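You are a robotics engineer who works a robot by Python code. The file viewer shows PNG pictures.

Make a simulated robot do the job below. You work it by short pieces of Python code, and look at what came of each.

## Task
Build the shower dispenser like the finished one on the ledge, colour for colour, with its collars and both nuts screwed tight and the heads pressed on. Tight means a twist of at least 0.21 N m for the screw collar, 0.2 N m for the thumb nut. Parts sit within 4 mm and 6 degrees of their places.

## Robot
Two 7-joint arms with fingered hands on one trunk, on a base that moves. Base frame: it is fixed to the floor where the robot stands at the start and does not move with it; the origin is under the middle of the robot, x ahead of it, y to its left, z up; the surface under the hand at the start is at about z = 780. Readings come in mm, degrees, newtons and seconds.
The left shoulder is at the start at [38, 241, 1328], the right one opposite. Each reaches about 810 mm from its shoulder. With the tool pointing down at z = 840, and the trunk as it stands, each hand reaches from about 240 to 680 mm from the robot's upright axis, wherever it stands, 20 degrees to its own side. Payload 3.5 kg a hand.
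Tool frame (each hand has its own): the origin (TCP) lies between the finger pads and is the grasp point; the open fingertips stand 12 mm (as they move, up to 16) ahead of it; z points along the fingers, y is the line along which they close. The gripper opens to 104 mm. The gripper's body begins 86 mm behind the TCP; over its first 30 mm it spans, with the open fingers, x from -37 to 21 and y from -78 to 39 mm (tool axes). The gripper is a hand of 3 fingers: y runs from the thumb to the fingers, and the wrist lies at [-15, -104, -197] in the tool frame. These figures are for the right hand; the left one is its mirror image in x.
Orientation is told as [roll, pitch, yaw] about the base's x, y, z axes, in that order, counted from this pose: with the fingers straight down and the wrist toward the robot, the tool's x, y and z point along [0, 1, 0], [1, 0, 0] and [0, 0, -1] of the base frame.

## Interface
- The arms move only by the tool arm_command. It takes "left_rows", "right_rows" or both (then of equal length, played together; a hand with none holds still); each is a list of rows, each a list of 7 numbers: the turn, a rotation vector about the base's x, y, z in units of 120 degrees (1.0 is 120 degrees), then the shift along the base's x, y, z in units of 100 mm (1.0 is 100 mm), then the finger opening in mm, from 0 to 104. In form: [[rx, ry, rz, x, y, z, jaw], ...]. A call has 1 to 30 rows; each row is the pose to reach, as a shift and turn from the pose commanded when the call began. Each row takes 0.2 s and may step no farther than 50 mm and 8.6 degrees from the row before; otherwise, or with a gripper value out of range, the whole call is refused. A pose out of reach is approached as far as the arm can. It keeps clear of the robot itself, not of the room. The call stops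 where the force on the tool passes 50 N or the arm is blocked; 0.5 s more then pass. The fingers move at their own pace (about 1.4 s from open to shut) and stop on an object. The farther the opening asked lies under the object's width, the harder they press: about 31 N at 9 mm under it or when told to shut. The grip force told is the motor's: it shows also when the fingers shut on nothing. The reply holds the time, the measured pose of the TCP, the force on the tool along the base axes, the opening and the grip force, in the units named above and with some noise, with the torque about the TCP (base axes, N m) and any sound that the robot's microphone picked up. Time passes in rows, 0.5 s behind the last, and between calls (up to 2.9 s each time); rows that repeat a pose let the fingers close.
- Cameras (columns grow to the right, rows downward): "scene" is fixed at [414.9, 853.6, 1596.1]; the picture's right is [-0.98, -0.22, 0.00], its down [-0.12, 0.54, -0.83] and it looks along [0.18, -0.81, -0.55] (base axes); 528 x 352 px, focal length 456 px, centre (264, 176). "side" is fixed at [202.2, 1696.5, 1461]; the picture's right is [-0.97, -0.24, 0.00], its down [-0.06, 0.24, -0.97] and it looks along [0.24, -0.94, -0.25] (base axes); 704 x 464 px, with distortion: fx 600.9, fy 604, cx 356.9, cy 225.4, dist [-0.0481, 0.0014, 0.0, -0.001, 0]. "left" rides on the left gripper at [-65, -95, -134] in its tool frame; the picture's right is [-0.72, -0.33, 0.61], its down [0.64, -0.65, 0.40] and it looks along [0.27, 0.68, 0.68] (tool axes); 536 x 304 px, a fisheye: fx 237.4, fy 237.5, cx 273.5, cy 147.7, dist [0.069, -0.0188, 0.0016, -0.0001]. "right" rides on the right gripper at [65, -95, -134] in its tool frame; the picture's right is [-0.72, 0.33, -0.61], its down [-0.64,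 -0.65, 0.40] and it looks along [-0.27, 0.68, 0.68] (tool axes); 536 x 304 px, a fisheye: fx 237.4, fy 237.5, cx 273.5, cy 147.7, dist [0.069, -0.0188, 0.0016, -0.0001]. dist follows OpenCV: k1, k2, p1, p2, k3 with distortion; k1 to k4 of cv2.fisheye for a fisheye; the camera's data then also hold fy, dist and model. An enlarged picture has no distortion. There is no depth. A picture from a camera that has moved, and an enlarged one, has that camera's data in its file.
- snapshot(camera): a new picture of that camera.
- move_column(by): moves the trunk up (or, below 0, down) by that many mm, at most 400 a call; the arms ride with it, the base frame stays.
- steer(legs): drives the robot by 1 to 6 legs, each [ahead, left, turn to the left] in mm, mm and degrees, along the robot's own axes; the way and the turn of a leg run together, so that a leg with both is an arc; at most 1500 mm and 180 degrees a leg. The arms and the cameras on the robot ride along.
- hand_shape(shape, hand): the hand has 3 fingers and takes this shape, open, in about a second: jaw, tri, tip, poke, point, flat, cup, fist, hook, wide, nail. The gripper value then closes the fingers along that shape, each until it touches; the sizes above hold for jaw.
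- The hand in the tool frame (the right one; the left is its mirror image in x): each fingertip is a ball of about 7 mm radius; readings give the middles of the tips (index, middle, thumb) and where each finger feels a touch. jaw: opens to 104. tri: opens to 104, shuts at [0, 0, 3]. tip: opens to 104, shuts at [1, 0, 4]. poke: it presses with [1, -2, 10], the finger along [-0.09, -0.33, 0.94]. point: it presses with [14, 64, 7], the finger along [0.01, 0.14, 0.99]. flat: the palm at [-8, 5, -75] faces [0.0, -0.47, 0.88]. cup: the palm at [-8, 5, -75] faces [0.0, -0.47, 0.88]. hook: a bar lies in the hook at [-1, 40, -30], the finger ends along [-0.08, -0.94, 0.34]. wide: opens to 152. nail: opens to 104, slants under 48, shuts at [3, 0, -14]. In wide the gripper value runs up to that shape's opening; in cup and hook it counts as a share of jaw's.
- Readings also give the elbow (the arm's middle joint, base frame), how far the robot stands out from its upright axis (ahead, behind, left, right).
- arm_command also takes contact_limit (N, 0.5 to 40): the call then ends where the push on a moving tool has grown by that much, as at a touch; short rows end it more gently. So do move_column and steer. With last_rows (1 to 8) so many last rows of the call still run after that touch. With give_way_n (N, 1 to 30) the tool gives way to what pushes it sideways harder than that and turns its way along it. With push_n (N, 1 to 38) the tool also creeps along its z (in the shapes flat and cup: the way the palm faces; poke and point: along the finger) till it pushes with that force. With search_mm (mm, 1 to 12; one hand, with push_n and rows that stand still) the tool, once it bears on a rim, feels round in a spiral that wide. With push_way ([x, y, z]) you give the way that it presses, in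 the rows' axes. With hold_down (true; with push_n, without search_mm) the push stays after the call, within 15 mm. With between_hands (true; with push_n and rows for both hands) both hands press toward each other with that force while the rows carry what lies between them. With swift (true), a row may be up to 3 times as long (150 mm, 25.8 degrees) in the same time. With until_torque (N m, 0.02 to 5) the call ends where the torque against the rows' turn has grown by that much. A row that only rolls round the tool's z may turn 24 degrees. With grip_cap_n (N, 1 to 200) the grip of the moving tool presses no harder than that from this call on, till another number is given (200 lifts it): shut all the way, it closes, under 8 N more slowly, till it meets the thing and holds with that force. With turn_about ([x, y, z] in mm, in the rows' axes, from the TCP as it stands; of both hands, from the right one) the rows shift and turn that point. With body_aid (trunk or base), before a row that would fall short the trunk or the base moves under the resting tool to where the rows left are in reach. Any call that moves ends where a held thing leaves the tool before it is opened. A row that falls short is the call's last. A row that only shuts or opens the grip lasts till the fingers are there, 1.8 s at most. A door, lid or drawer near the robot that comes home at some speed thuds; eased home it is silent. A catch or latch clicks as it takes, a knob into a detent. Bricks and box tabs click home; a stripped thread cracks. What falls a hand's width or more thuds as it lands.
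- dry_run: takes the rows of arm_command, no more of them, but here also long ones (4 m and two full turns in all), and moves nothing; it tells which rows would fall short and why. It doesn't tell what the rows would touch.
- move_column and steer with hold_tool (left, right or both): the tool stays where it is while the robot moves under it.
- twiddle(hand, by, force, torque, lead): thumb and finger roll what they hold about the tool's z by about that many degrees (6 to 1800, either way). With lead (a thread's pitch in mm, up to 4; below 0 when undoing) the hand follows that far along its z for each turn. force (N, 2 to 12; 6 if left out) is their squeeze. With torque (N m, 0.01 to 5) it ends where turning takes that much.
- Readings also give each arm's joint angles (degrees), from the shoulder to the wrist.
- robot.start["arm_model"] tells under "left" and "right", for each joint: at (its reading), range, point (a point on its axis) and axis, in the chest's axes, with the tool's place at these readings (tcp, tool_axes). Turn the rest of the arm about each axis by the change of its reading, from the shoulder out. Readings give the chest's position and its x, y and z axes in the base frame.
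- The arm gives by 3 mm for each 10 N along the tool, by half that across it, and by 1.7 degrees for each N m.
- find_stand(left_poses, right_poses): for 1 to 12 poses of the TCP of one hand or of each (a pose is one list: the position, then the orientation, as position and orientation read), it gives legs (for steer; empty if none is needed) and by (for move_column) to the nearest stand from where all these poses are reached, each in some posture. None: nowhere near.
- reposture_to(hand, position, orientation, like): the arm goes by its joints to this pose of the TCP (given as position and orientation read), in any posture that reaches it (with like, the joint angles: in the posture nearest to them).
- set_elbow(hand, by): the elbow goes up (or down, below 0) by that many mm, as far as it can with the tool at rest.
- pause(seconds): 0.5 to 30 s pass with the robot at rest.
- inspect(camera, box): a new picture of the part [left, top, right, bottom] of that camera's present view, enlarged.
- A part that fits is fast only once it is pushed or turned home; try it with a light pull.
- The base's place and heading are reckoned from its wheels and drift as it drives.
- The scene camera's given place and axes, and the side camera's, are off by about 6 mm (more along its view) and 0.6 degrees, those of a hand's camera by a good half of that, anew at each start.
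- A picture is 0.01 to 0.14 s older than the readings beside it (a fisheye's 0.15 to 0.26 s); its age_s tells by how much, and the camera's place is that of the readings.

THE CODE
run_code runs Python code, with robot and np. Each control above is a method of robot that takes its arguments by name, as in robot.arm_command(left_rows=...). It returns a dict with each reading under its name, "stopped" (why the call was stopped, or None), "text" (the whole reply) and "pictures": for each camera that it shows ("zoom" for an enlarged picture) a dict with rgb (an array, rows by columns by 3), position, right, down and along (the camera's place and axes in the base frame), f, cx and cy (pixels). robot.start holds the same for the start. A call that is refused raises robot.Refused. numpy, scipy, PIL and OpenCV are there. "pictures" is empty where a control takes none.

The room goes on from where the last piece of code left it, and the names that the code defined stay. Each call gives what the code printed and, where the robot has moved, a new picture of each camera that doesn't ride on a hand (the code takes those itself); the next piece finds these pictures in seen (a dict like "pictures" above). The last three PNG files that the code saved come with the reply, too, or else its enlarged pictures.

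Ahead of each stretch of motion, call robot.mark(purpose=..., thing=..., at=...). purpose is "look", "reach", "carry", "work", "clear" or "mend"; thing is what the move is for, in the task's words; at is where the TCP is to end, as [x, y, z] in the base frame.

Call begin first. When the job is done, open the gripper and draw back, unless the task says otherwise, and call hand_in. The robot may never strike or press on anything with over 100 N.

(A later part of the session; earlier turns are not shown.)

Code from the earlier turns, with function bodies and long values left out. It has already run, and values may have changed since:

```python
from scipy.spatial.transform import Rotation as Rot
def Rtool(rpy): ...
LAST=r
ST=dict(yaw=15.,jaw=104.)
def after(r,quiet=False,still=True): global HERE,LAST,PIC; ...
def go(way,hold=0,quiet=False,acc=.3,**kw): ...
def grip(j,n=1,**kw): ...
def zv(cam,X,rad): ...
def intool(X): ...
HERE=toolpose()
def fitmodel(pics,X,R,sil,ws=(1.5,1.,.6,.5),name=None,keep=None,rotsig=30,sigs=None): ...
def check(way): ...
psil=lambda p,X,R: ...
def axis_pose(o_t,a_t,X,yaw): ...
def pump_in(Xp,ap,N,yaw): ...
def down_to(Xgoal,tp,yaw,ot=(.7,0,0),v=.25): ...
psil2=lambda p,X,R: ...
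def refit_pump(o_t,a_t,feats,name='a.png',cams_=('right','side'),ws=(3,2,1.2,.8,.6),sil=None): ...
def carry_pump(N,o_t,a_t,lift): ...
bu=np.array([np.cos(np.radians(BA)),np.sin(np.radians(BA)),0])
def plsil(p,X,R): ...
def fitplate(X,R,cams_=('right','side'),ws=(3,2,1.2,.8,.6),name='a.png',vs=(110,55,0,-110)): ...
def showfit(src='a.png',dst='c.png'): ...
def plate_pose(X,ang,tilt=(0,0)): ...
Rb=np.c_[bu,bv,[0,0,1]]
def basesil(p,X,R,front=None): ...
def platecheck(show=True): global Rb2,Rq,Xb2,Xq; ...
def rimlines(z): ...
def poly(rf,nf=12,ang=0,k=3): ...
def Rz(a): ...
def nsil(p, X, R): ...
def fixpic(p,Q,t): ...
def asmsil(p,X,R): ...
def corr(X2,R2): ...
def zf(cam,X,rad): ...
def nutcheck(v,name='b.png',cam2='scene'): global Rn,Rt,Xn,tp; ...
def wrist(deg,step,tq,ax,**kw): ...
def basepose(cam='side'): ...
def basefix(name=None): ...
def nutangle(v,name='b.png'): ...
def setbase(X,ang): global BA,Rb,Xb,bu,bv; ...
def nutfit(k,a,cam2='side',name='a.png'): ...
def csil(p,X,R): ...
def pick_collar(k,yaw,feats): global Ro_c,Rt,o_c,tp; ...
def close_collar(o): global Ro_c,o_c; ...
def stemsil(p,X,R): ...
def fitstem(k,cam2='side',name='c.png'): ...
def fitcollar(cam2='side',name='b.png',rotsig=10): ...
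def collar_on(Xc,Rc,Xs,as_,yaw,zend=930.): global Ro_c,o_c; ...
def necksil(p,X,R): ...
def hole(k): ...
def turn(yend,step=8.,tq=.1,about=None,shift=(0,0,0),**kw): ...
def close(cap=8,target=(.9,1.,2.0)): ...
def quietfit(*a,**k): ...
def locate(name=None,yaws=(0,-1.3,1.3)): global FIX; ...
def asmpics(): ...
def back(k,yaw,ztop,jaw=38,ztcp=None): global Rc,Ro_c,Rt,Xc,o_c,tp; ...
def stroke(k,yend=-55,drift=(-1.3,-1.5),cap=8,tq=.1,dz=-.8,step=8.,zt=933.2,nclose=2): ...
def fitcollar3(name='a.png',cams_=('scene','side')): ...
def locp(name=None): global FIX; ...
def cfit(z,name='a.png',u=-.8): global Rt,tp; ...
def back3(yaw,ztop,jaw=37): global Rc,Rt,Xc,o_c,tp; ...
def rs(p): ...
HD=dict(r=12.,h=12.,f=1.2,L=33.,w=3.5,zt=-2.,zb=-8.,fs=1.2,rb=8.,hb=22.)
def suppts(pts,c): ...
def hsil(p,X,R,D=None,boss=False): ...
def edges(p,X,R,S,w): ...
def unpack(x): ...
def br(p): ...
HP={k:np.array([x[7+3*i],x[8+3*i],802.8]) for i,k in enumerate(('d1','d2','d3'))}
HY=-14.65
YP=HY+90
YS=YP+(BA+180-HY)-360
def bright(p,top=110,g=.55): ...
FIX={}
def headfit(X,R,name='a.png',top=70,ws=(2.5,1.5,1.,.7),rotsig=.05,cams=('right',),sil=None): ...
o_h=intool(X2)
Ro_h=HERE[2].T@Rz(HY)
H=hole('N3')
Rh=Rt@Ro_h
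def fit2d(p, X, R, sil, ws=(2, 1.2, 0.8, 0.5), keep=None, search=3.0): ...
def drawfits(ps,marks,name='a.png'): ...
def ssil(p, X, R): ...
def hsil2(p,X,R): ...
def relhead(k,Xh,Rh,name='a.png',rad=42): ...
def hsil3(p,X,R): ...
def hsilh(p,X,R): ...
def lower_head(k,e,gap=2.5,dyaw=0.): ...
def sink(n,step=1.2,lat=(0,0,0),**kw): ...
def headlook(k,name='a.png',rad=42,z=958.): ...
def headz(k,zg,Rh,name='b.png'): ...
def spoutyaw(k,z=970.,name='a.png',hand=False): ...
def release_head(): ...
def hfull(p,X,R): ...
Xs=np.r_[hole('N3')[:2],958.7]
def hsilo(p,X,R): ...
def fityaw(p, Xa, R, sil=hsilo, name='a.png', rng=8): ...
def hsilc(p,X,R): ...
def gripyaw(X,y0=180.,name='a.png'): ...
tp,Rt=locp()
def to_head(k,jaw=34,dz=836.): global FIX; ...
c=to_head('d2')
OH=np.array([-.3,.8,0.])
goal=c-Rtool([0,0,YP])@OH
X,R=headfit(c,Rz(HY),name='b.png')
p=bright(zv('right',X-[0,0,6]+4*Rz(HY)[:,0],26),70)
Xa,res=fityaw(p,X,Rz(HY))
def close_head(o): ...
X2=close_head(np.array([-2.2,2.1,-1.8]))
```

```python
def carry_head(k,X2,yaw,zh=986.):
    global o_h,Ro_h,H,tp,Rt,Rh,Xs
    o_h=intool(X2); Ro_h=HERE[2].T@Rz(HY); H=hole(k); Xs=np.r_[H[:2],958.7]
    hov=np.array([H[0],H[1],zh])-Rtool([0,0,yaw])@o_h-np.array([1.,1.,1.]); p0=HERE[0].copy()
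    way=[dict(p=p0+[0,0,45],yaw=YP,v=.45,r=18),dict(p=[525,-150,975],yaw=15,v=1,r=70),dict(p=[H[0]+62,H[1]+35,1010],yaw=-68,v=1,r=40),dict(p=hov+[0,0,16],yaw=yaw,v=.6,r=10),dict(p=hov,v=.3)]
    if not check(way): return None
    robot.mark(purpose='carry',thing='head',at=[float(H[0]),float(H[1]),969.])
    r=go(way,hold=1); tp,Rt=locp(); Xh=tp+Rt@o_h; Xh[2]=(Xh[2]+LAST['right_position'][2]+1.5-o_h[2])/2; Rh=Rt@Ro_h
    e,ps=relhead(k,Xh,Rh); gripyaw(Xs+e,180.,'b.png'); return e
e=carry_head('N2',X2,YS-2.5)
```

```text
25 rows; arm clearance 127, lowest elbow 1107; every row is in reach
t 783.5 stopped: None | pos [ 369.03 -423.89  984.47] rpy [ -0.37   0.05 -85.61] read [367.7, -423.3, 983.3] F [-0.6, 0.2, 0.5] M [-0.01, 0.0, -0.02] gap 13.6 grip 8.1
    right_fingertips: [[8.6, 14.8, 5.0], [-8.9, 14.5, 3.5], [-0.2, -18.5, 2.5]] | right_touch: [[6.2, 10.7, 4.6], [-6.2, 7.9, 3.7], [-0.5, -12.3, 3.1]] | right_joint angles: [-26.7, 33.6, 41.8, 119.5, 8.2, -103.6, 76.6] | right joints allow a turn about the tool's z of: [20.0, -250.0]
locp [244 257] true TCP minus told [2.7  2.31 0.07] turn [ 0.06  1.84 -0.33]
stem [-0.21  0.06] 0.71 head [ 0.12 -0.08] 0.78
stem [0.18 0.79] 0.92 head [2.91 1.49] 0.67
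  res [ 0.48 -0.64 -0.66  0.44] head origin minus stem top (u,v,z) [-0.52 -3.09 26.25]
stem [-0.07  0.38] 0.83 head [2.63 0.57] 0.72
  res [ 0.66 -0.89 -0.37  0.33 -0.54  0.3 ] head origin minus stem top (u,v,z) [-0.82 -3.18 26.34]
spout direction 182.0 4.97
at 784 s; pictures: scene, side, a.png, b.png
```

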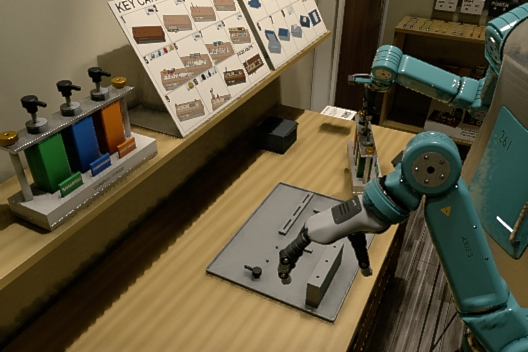

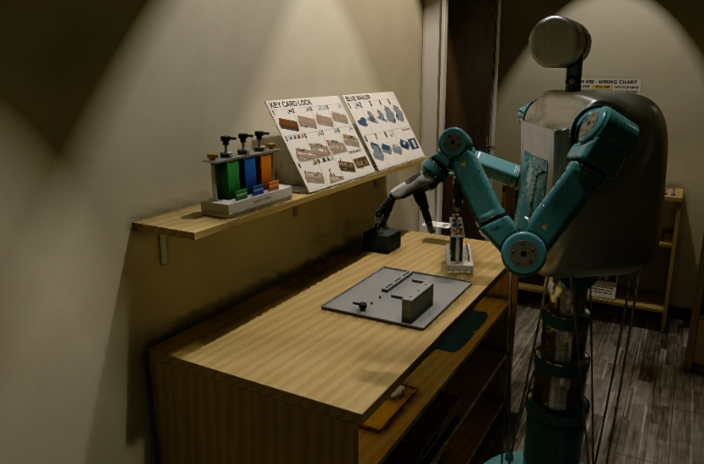

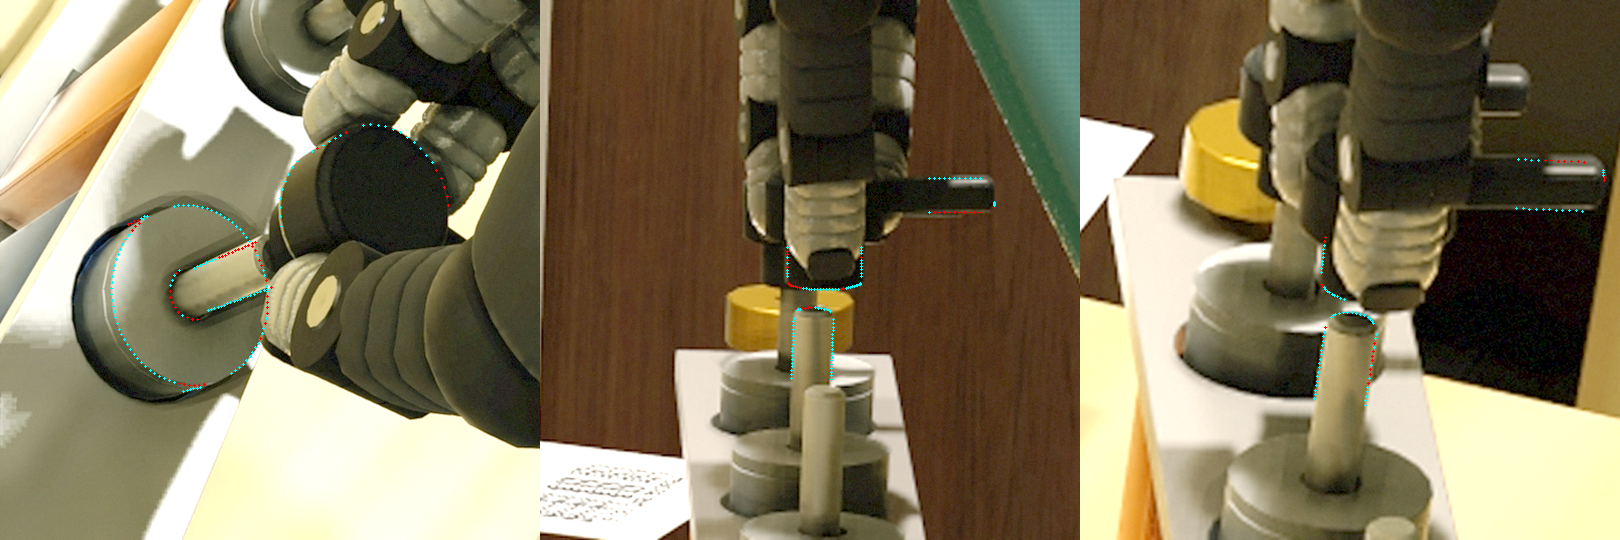

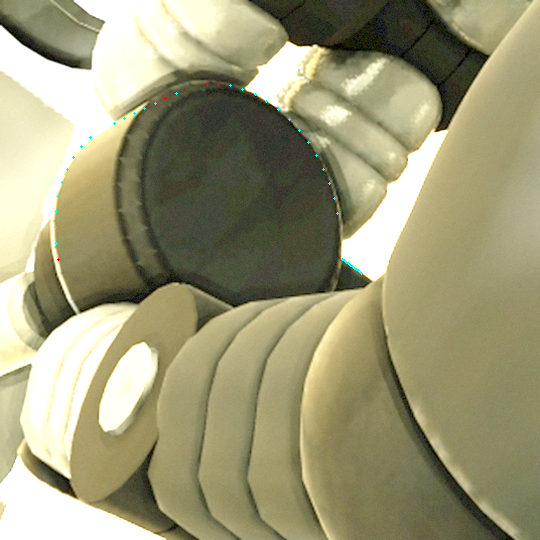

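```python
def fixshift(k):
    # hand camera: told orientation, shifted so that this collar falls in place
    global FIX
    FIX={}; Xs=np.r_[hole(k)[:2],958.7]; p=bright(zv('right',Xs-[0,0,22],34),130); s,B,m=fit2d(p,Xs,np.eye(3),ssil,search=4.5)
    t=Xs-s; w=np.cross(B[:,0],B[:,1]); w*=np.sign(w[2]); t=t+w*((2.2-t[2])/w[2]); FIX={'right':(Rz(-.25),Xs-Rz(-.25)@Xs+t)}; print('shift',t,m[1].mean().round(2))
fixshift('N2')
Rh=HERE[2]@Ro_h@Rz(2.5)
e,ps=relhead('N2',Xs+Rb@np.array([-1.8,-2.5,26.3]),Rh); gripyaw(Xs+e,180.,'b.png')
```

```text
shift [1.83 3.9  2.2 ] 0.8
stem [-0.17  0.45] 0.68 head [-1.05  0.28] 0.82
stem [0.14 0.8 ] 0.92 head [-0.59  0.25] 0.7
  res [ 0.03 -0.04 -0.04  0.02] head origin minus stem top (u,v,z) [-1.05 -2.93 26.75]
stem [-0.05  0.39] 0.81 head [-0.06 -0.33] 0.67
  res [ 0.22 -0.21  0.25  0.01 -0.52  0.14] head origin minus stem top (u,v,z) [-1.34 -3.   26.74]
spout direction 180.0 5.54
at 784 s; pictures: a.png, b.png
```

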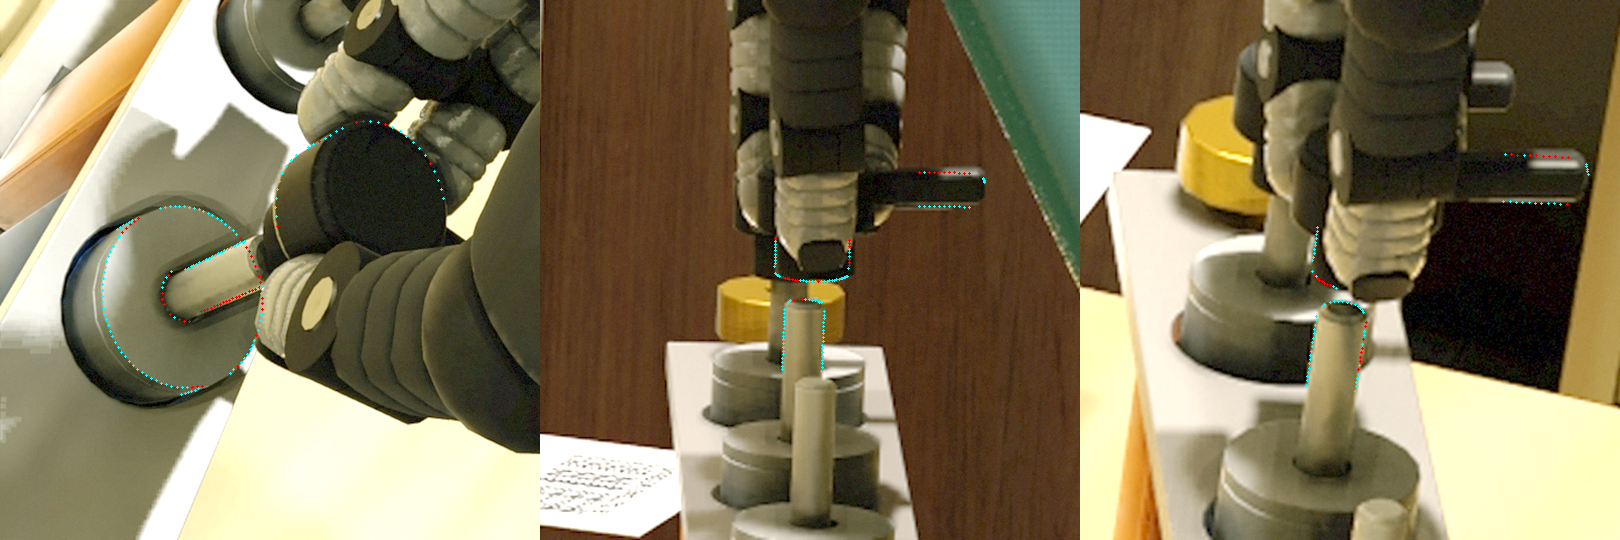

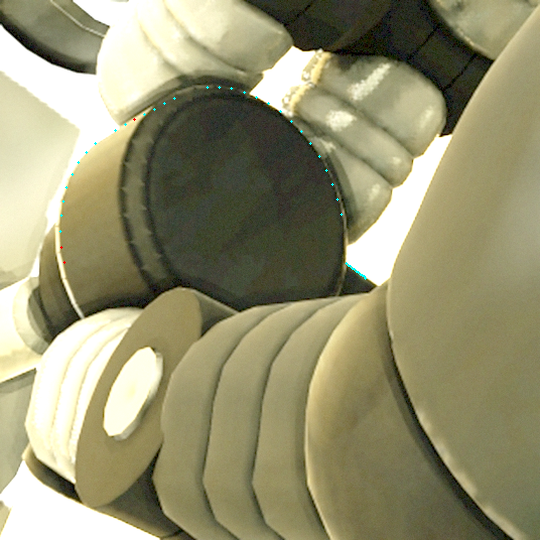

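```python
def headtilt(Xh,Rh,name='b.png'):
    p=bright(zf('right',Xh-[0,0,8],24),90); Xa,_,_=fit2d(p,Xh,Rh,hsil2)
    X3,R3=fitmodel([p],Xa,Rh,hsilh,ws=(1.2,.8,.6,.5),rotsig=8,name=name); print('head axes vs base',Rot.from_matrix(Rb.T@R3).as_euler('xyz',degrees=True),'axis',R3[:,2]@Rb); return R3
R3=headtilt(Xs+e,Rh)
e,ps=relhead('N2',Xs+e,R3); print('mouth',(e-HD['hb']*R3[:,2])@Rb)
```

```text
inliers [(52, 56)]
head axes vs base [ -1.76  -3.22 177.88] axis [ 0.05 -0.03  1.  ]
stem [-0.19  0.48] 0.69 head [-0.8   0.66] 0.78
stem [0.16 0.8 ] 0.9 head [-0.15  0.77] 0.69
  res [ 0.09 -0.11 -0.12  0.07] head origin minus stem top (u,v,z) [-0.93 -3.31 26.63]
stem [-0.07  0.36] 0.83 head [-0.38  0.28] 0.74
  res [ 0.13 -0.15 -0.07  0.05 -0.1   0.06] head origin minus stem top (u,v,z) [-0.99 -3.32 26.65]
mouth [-2.14 -2.63  5.6 ]
at 784 s; pictures: b.png, a.png
```

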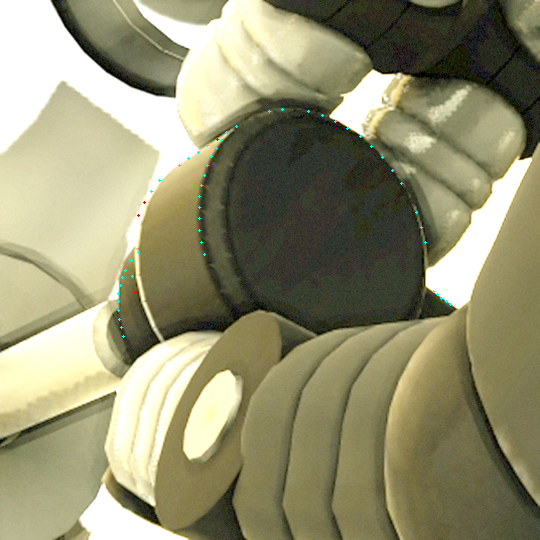

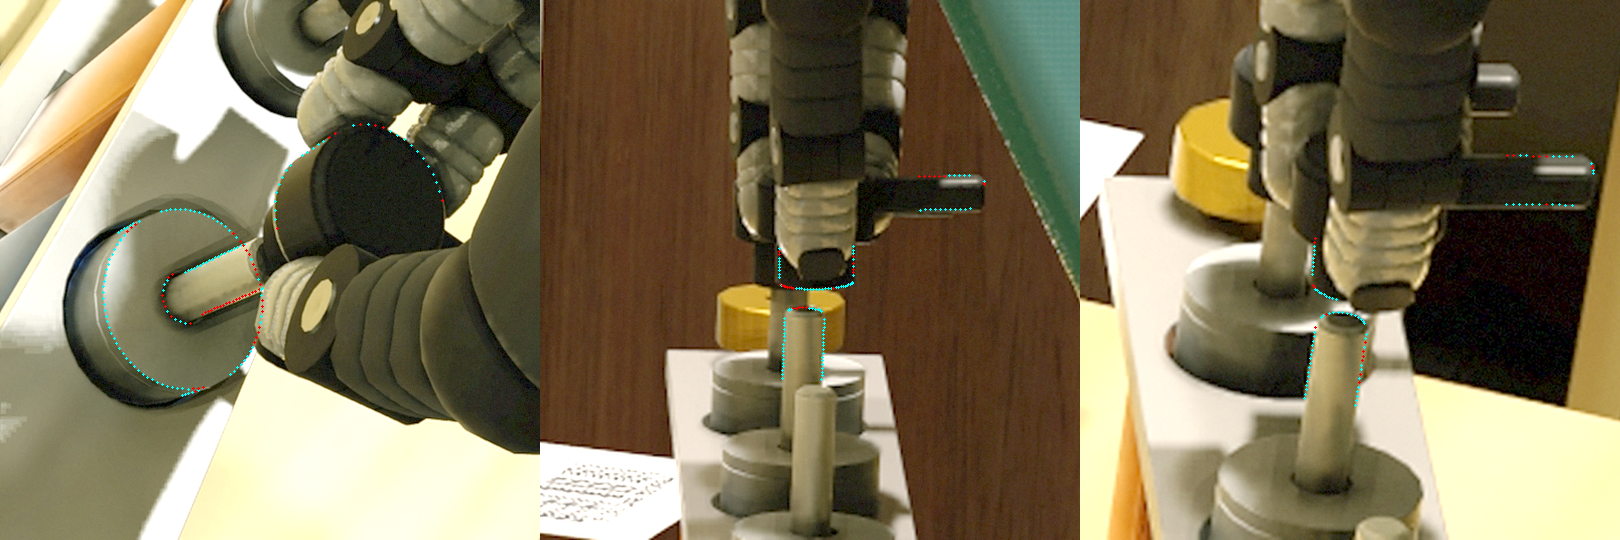

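```python
def align_head(k,e,R3,gap=2.5,bias=np.array([.02,-.005,0]),dyaw=0.):
    mouth=e-HD['hb']*R3[:,2]; a=R3[:,2]-Rb@bias; w=np.degrees(np.cross(a,[0,0,1.])); w*=(np.linalg.norm(w)>1.); w[2]=dyaw
    d=-mouth+[0,0,gap]; ab=e*0+(HERE[2]@o_h-HD['hb']*R3[:,2]); n=3
    rows=[[*(w/120*min(1,(i+1)/n)),*(d*min(1,(i+1)/n)/100),0] for i in range(n+1)]
    r=robot.arm_command(right_rows=rows,turn_about=[float(x) for x in ab]); after(r)
    Q=Rot.from_rotvec(w,degrees=True).as_matrix(); R4=Q@R3
    fixshift(k); R4=headtilt(Xs+[0,0,gap]+HD['hb']*R4[:,2],R4); e,ps=relhead(k,Xs+[0,0,gap]+HD['hb']*R4[:,2],R4); print('mouth',(e-HD['hb']*R4[:,2])@Rb); return e,R4
e,R3=align_head('N2',e,R3)
```

```text
t 784.5 stopped: None | pos [ 369.79 -420.97  979.8 ] rpy [  1.64  -1.22 -85.65] read [368.5, -419.4, 980.2] F [-0.5, -0.2, -0.4] M [0.0, 0.0, -0.01] gap 13.6 grip 8.0
    right_fingertips: [[8.6, 14.8, 5.0], [-8.9, 14.5, 3.5], [-0.2, -18.5, 2.5]] | right_touch: [[6.2, 9.8, 4.8], [-5.9, 9.5, 4.0], [0.1, -11.9, 2.5]] | right_joint angles: [-27.8, 32.5, 40.6, 120.5, 6.5, -101.2, 78.9] | right joints allow a turn about the tool's z of: [20.0, -260.0]
shift [1.54 3.84 2.2 ] 0.62
inliers [(49, 57)]
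head axes vs base [ -0.78  -2.2  176.56] axis [ 0.04 -0.02  1.  ]
stem [-0.04  0.61] 0.74 head [0.31 1.1 ] 0.79
stem [0.17 2.21] 0.85 head [0.25 1.05] 0.74
  res [ 0.26 -0.28 -0.33  0.19] head origin minus stem top (u,v,z) [ 1.11  1.24 24.94]
stem [-0.04  1.45] 0.71 head [0.22 0.5 ] 0.96
  res [ 0.34 -0.43 -0.22  0.04 -0.23  0.27] head origin minus stem top (u,v,z) [ 1.    1.21 25.08]
mouth [0.21 1.55 4.  ]
at 785 s; pictures: scene, side, b.png, a.png
```

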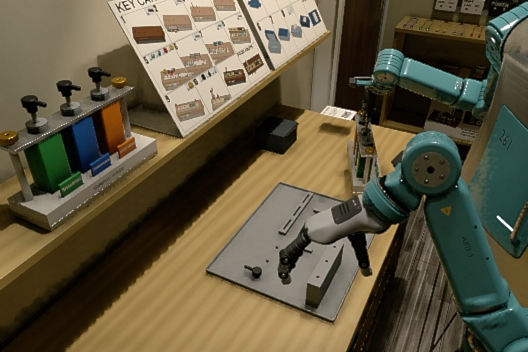

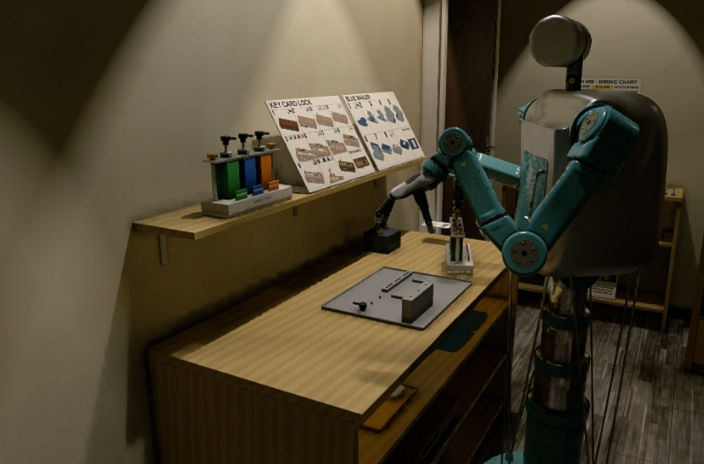

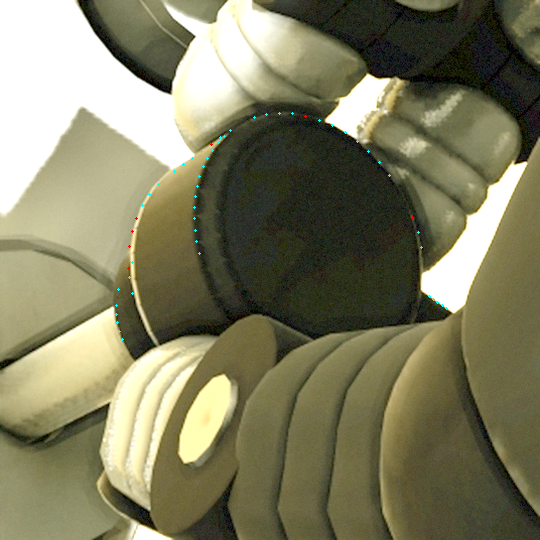

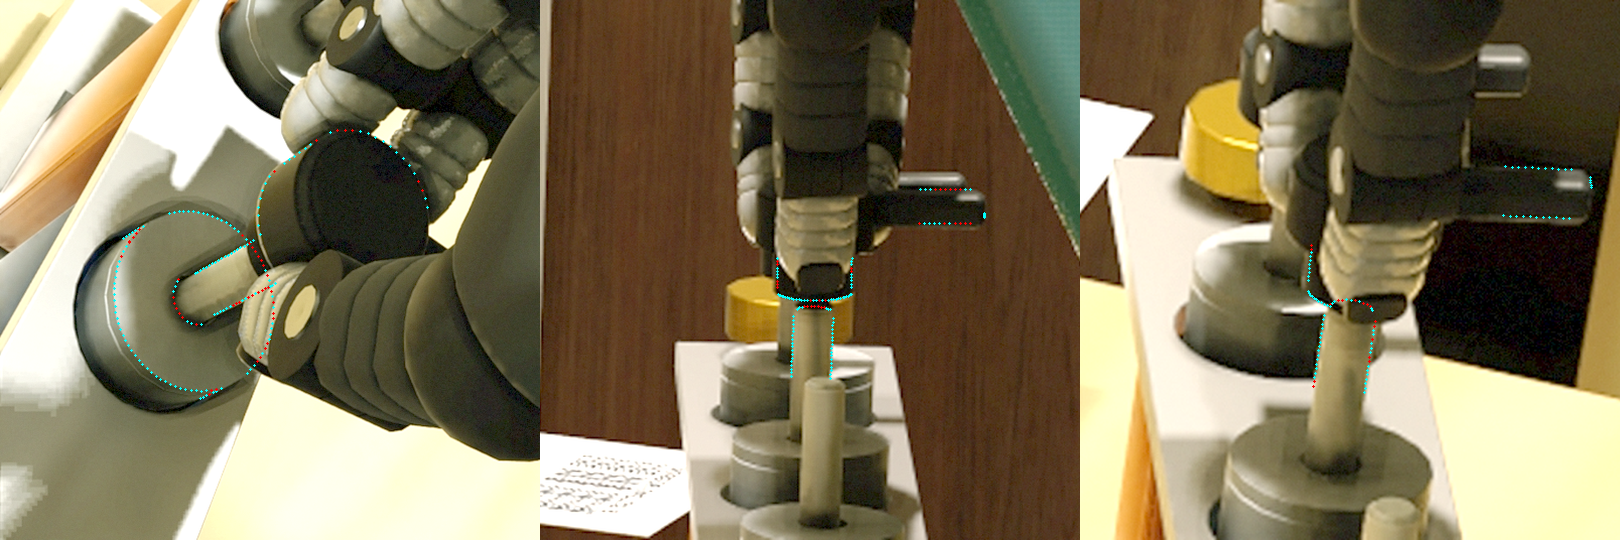

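```python
STEMC={('N2',1):(.16,.8),('N2',2):(-.06,.37)}
def relhead(k,Xh,Rh,name='a.png',rad=42):
    Xs=np.r_[hole(k)[:2],958.7]; mid=(Xh+Xs)/2-[0,0,6]
    ps=[bright(p,130) for p in (zf('right',mid-[0,0,8],rad),zv('side',mid,rad),zv('scene',mid,rad))]; A=[];b=[];marks=[]; d=np.zeros(3)
    for i,p in enumerate(ps):
        s,Bs,m1=fit2d(p,Xs,np.eye(3),ssil,search=2.)
        if i>0: s=Xs+Bs@np.array(STEMC.setdefault((k,i),tuple((s-Xs)@Bs)))
        h,Bh,m2=fit2d(p,Xh+d+(s-Xs),Rh,hsil2,search=3. if i<2 else .8); marks.append([m1,m2])
        A.append(Bh.T); b.append(Bh.T@(h-(s-Xs)-Xh)); print('stem',(s-Xs)@Bs,m1[1].mean().round(2),'head',(h-Xh)@Bh,m2[1].mean().round(2))
        if i>0: d=np.linalg.lstsq(np.vstack(A),np.concatenate(b),rcond=None)[0]; print('  res',np.vstack(A)@d-np.concatenate(b),'head origin minus stem top (u,v,z)',(Xh+d-Xs)@Rb)
    drawfits(ps,marks,name); return Xh+d-Xs,ps
e,ps=relhead('N2',Xs+e-[0,0,1.2],R3); mo=e-HD['hb']*R3[:,2]; print('mouth',mo@Rb)
if np.linalg.norm(mo[:2])<1.:
    r=sink(9,1.2,lat=[-mo[0]*.7,-mo[1]*.7,0],contact_limit=3)
    ps=headlook('N2'); z1=headz('N2',976,R3)
```

```text
stem [-0.04  0.6 ] 0.76 head [-0.24  0.26] 0.82
stem [0.16 0.8 ] 0.9 head [0.38 0.98] 0.79
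  res [-0.  0.  0. -0.] head origin minus stem top (u,v,z) [ 0.75  0.49 23.53]
stem [-0.06  0.37] 0.71 head [0.18 0.11] 0.92
  res [ 0.02 -0.07  0.03 -0.1  -0.07  0.16] head origin minus stem top (u,v,z) [ 0.72  0.48 23.63]
mouth [-0.08  0.81  2.55]
t 786.6 stopped: stopped in row 8 (right hand): the force on the tool changed by as much as was asked; the commanded pose now lies on the row's line, as far along as the tool got | pos [ 371.43 -420.3   974.64] rpy [  1.74  -1.25 -85.65] read [370.3, -419.1, 975.1] F [-0.2, -0.1, 0.0] M [0.0, 0.01, -0.01] gap 13.6 grip 8.2
    right_fingertips: [[8.6, 14.8, 5.0], [-8.9, 14.5, 3.5], [-0.2, -18.5, 2.5]] | right_touch: [[6.0, 9.2, 4.7], [-6.1, 9.2, 3.6], [0.2, -12.5, 2.7]] | right_joint angles: [-27.6, 32.0, 40.1, 119.9, 5.9, -100.4, 79.1] | right joints allow a turn about the tool's z of: [20.0, -250.0] | stopped in row 8 (right hand): the force on the tool changed by as much as was asked; the commanded pose now lies on the row's line, as far along as the tool got
sank 5.100000000000023
collar [-0.55 -0.06] head [-1.2 -0.5] 0.83 origin z 976.8, top 978.5
at 787 s; pictures: scene, side, a.png, b.png
```

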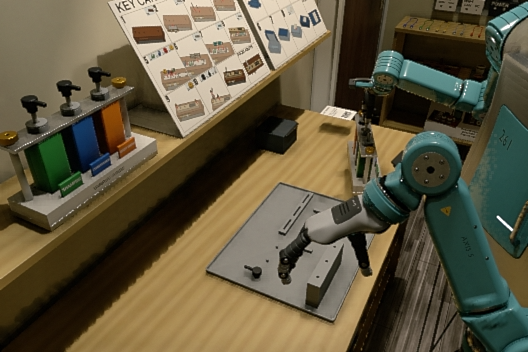

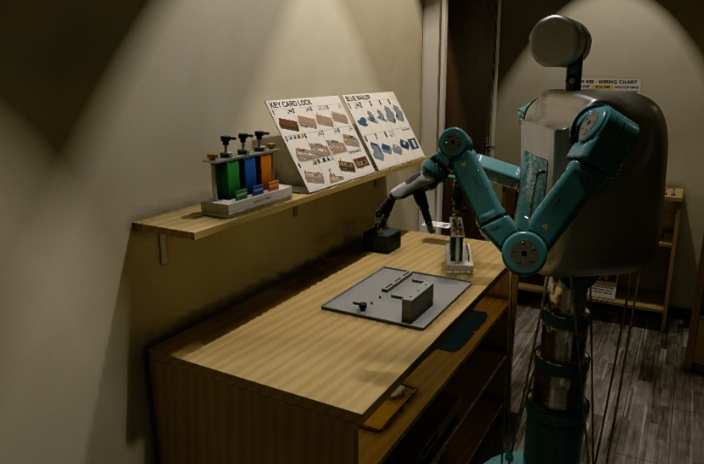

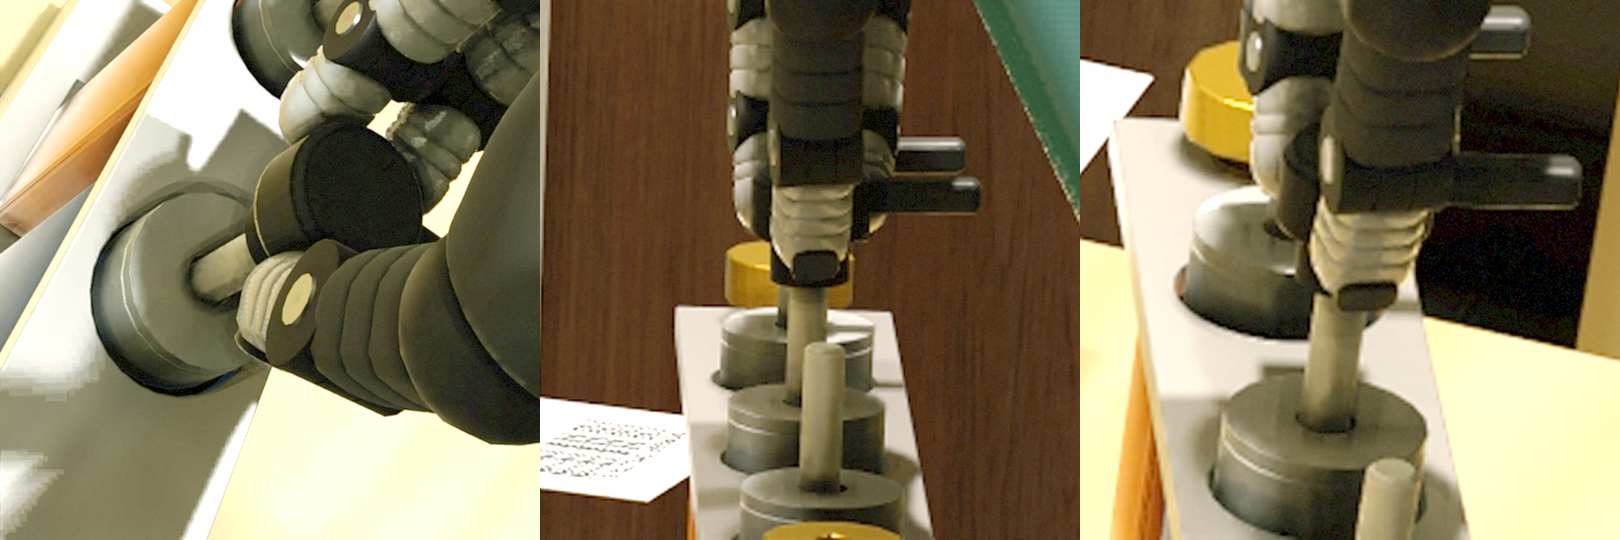

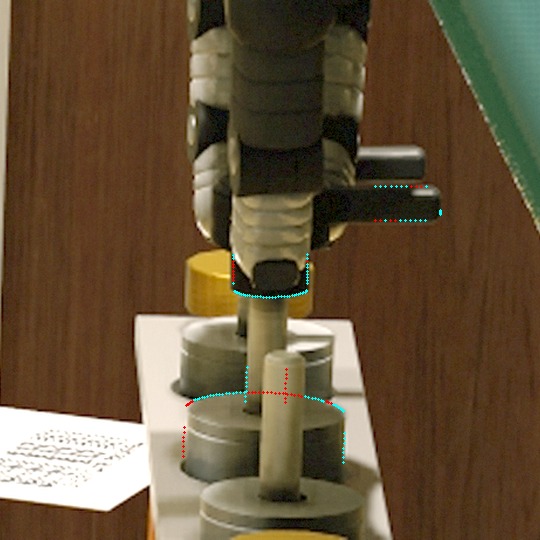

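```python
robot.mark(purpose='work',thing='head',at=[float(H[0]),float(H[1]),968.])
X=np.r_[H[:2],976.6]
fixshift('N2'); ya=gripyaw(X,179.,'b.png')
r=grip(0,2,grip_cap_n=20)
fixshift('N2'); yb=gripyaw(X,180.); R3=headtilt(X,Rb@Rz(yb),'c.png')
```

```text
shift [-3.15 -2.93  2.2 ] 0.57
spout direction 179.75 5.7
t 787.3 stopped: None | pos [ 371.15 -420.29  974.47] rpy [  1.72  -1.25 -85.67] read [370.1, -419.1, 974.8] F [0.0, 0.0, -0.8] M [0.02, 0.02, 0.0] gap 13.1 grip 20.1
    right_mean force: [-0.09, -0.07, -0.65] | right_fingertips: [[8.6, 13.4, 4.5], [-10.3, 13.1, 3.3], [0.1, -17.0, 3.5]] | right_touch: [[6.0, 9.6, 3.4], [-6.8, 8.7, 3.4], [-1.2, -12.7, 3.3]] | right_joint angles: [-27.6, 32.0, 40.1, 119.8, 5.9, -100.3, 79.1] | right joints allow a turn about the tool's z of: [20.0, -250.0]
shift [-2.47 -2.83  2.2 ] 0.59
spout direction 182.75 5.84
inliers [(43, 51)]
head axes vs base [ -4.02  -1.3  175.94] axis [ 0.02 -0.07  1.  ]
at 787 s; pictures: scene, side, b.png, a.png, c.png
```

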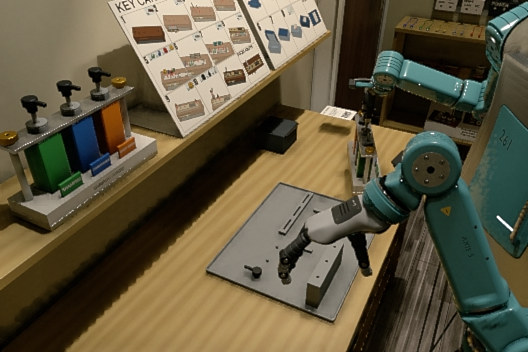

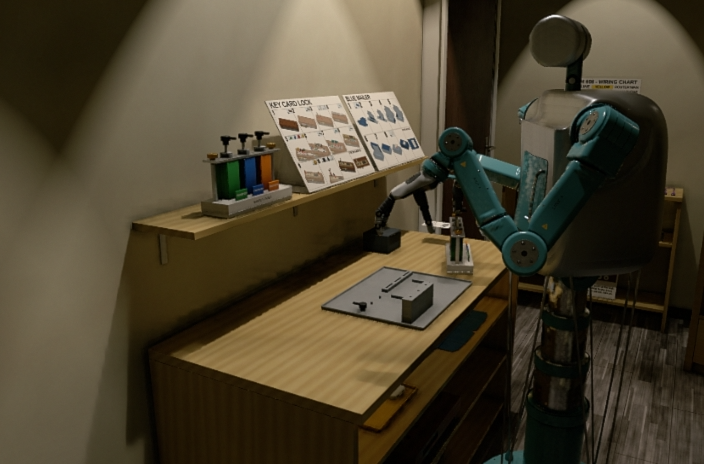

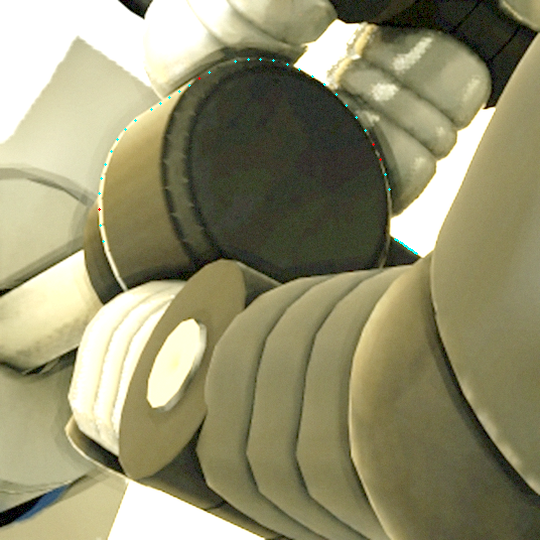

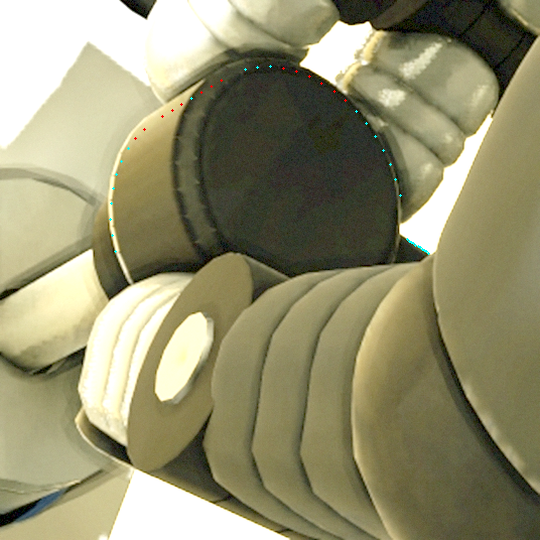

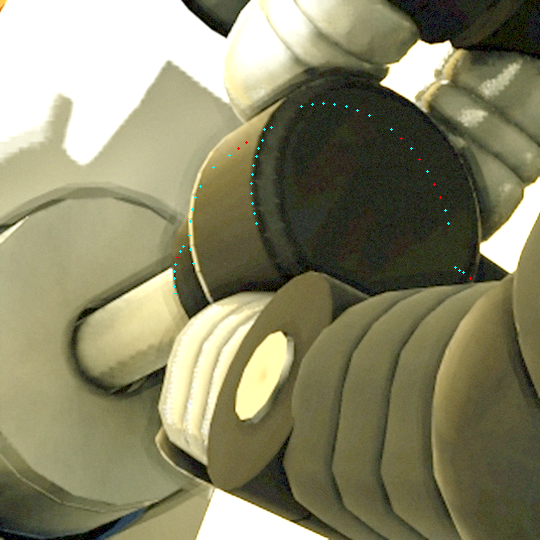

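```python
def setfix(k,t): 
    global FIX
    Xs=np.r_[hole(k)[:2],958.7]; FIX={'right':(Rz(-.25),Xs-Rz(-.25)@Xs+np.array(t))}
setfix('N2',[.5,3.2,2.2])
yb=gripyaw(X,180.); R3=headtilt(X,Rb@Rz(yb),'c.png')
```

```text
spout direction 179.25 5.34
inliers [(50, 58)]
head axes vs base [ -0.82  -2.58 177.27] axis [ 0.04 -0.02  1.  ]
at 787 s; pictures: a.png, c.png
```

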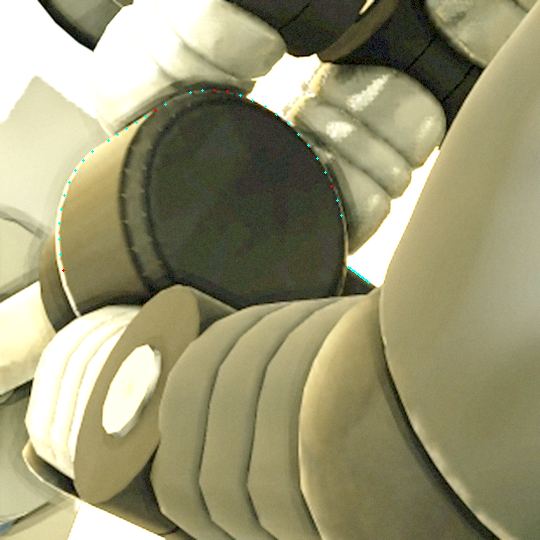

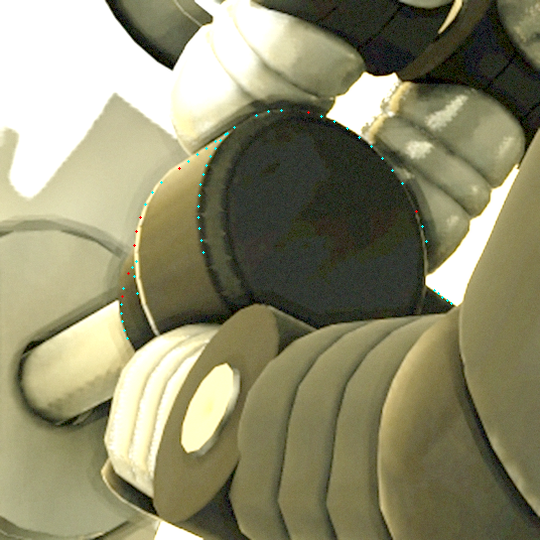

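```python
r=sink(11,1.25,contact_limit=14)
z2=headz('N2',970,Rb@Rz(180))
X=np.r_[H[:2],969.2]; yb=gripyaw(X,180.)
```

```text
t 789.9 stopped: None | pos [ 372.42 -421.08  966.22] rpy [  2.03  -1.64 -85.62] read [371.5, -418.9, 967.4] F [-2.0, 1.2, 9.6] M [0.02, 0.0, 0.0] gap 12.7 grip 20.0
    right_fingertips: [[8.5, 13.2, 4.3], [-8.6, 12.9, 2.6], [0.1, -17.0, 3.5]] | right_touch: [[6.2, 8.8, 3.6], [-7.2, 8.9, 3.9], [-0.5, -11.6, 4.0]] | right_joint angles: [-27.5, 31.3, 39.2, 118.7, 4.7, -98.6, 79.5] | right joints allow a turn about the tool's z of: [180.0, -260.0] | heard: snap
sank 7.399999999999977
collar [-0.9   0.05] head [-0.92  0.61] 0.9 origin z 969.7, top 971.4
spout direction 178.75 5.68
at 790 s; pictures: scene, side, b.png, a.png
```

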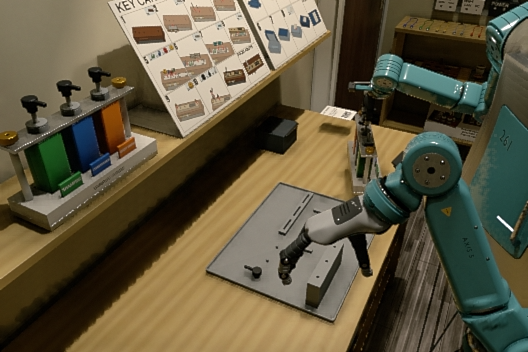

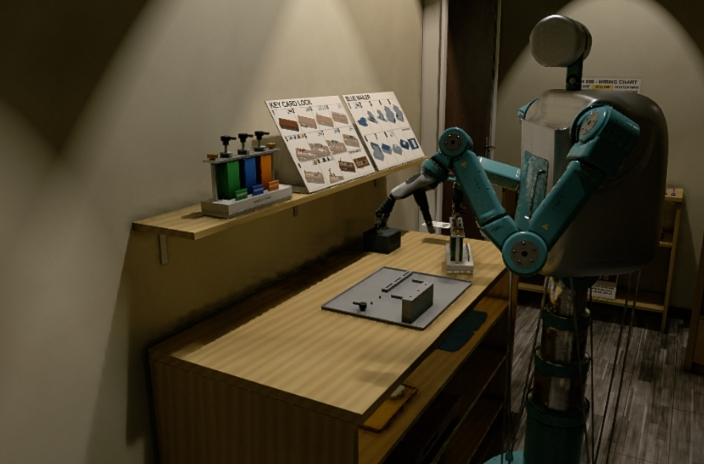

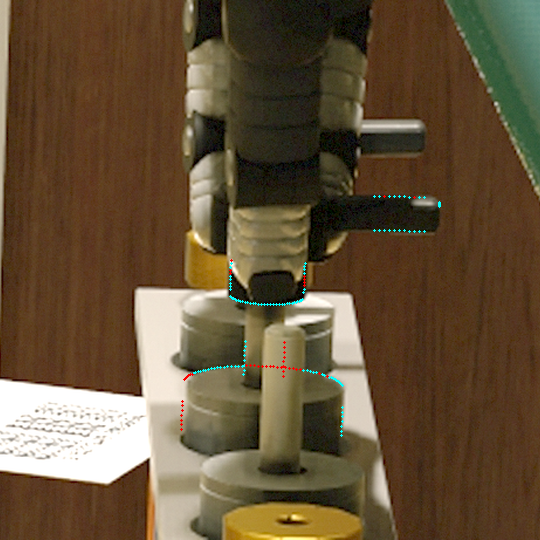

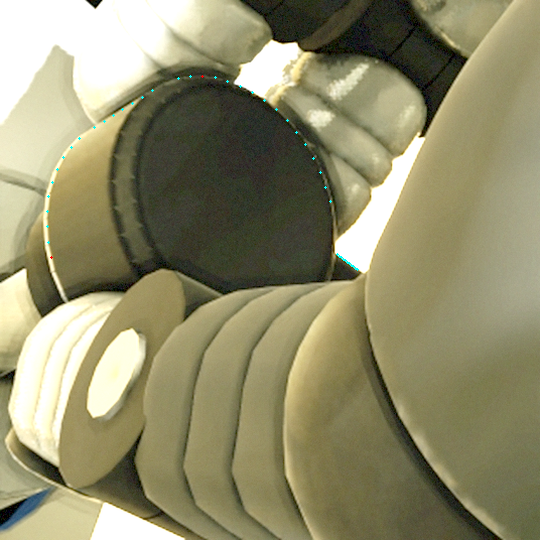

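```python
robot.mark(purpose='clear',thing='head',at=[float(H[0]),float(H[1]),1008.])
r=robot.arm_command(right_rows=[[0,0,0,0,0,.025,0],[0,0,0,0,0,.05,20],[0,0,0,0,0,.05,35],[0,0,0,0,0,.05,35]]); ST['jaw']=35.; after(r)
p=bright(zf('right',X-[0,0,6]-4*bu,26),90)
Xa,_,_=fit2d(p,X,Rb@Rz(180),hsilo); Xa,res=fityaw(p,Xa,Rb@Rz(180)); print([180+a for a,_ in res])
c=HP['d1']; pre=np.array([c[0]-1.,c[1]+1.5,836.]); p0=HERE[0].copy()
for yy in (YP,YP-8):
    way=[dict(p=p0+[0,0,42],yaw=HERE[1][2],v=.5,r=14),dict(p=[450,p0[1]+40,1012],yaw=-60,v=1,r=40),dict(p=[530,-170,965],yaw=25,v=1,r=70),dict(p=pre+[0,-8,42],yaw=yy-2,v=1,r=32),dict(p=pre,yaw=yy,v=.5),dict(p=pre-[0,0,37],yaw=yy,v=.5)]
    check(way)
```

```text
t 791.4 stopped: None | pos [ 370.55 -420.4   965.83] rpy [  1.68  -1.26 -85.56] read [370.7, -420.2, 967.2] F [-0.3, 0.4, 0.3] M [0.0, 0.02, 0.01] gap 35.5 grip 0.1
    right_mean force: [-0.29, -0.02, -0.56] | right_fingertips: [[7.8, 25.1, 4.0], [-9.2, 25.3, 4.5], [-0.8, -25.7, 2.9]] | right_joint angles: [-27.6, 31.2, 39.3, 118.9, 4.9, -98.7, 79.3] | right joints allow a turn about the tool's z of: [180.0, -260.0]
[np.float64(179.75), np.float64(179.75)]
27 rows; arm clearance 133, lowest elbow 1109; every row is in reach
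26 rows; arm clearance 133, lowest elbow 1109; every row is in reach
at 791 s; pictures: scene, side, a.png
```

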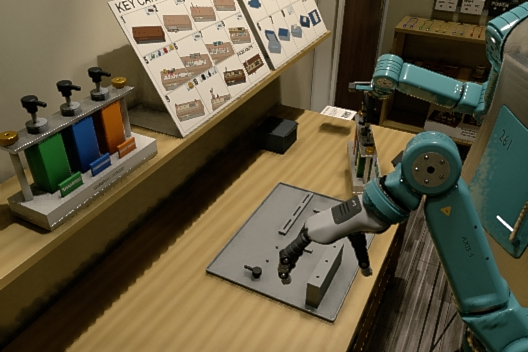

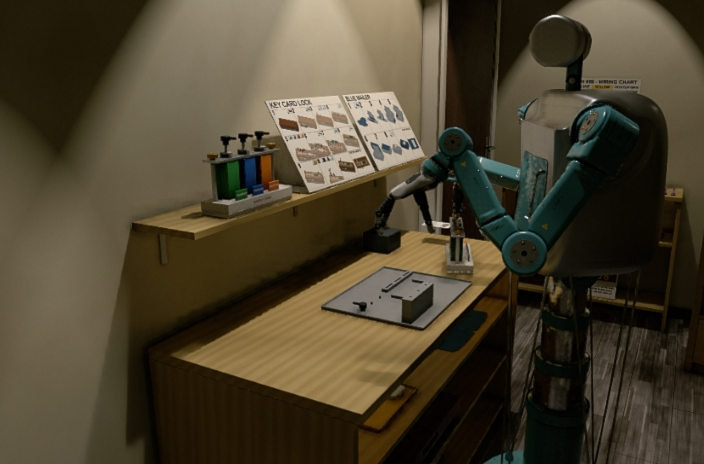

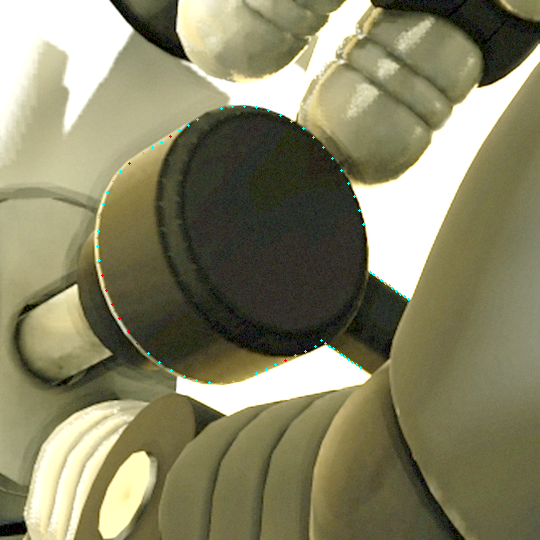

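```python
c=to_head('d1',jaw=35)
if c is not None and np.linalg.norm(c-HP['d1'])<5 and not LAST['stopped']:
    goal=c-Rtool([0,0,YP])@OH+[1.,0,1.]
    r=go([dict(p=goal+[0,0,18],yaw=YP,v=.4,r=5),dict(p=goal,v=.16)],hold=1)
    X,R=headfit(c,Rz(HY),name='b.png'); print(X-HP['d1'],intool(X))
```

```text
25 rows; arm clearance 133, lowest elbow 1109; every row is in reach
t 796.9 stopped: None | pos [588.11 104.29 837.55] rpy [ 0.19 -0.19 75.25] read [588.6, 105.8, 837.5] F [-0.6, 0.4, 0.5] M [0.01, 0.0, -0.03] gap 36.1 grip 0.0
    right_fingertips: [[7.8, 25.1, 4.0], [-8.5, 25.7, 4.4], [-0.8, -25.7, 2.9]] | right_joint angles: [42.2, 16.2, -38.4, 47.8, 67.7, -53.6, -59.2] | right joints allow a turn about the tool's z of: [130.0, -10.0]
inliers [(50, 73)]
d1 [-0.26  0.97 -0.76] [-0.66  0.62  0.  ]
t 798.2 stopped: None | pos [590.89 108.44 802.74] rpy [ 0.28 -0.25 75.36] read [591.2, 107.8, 803.6] F [-0.9, -0.3, 0.0] M [0.0, -0.02, 0.01] gap 36.1 grip 0.1
    right_fingertips: [[7.8, 25.1, 4.0], [-8.5, 25.7, 4.4], [-0.8, -25.7, 2.9]] | right_joint angles: [45.8, 9.8, -36.0, 29.7, 71.8, -49.3, -72.8] | right joints allow a turn about the tool's z of: [120.0, 0.0]
inliers [(56, 64)]
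[-0.29  3.59 -0.64] [ 0.8  -0.79  0.59]
at 798 s; pictures: scene, side, a.png, b.png
```

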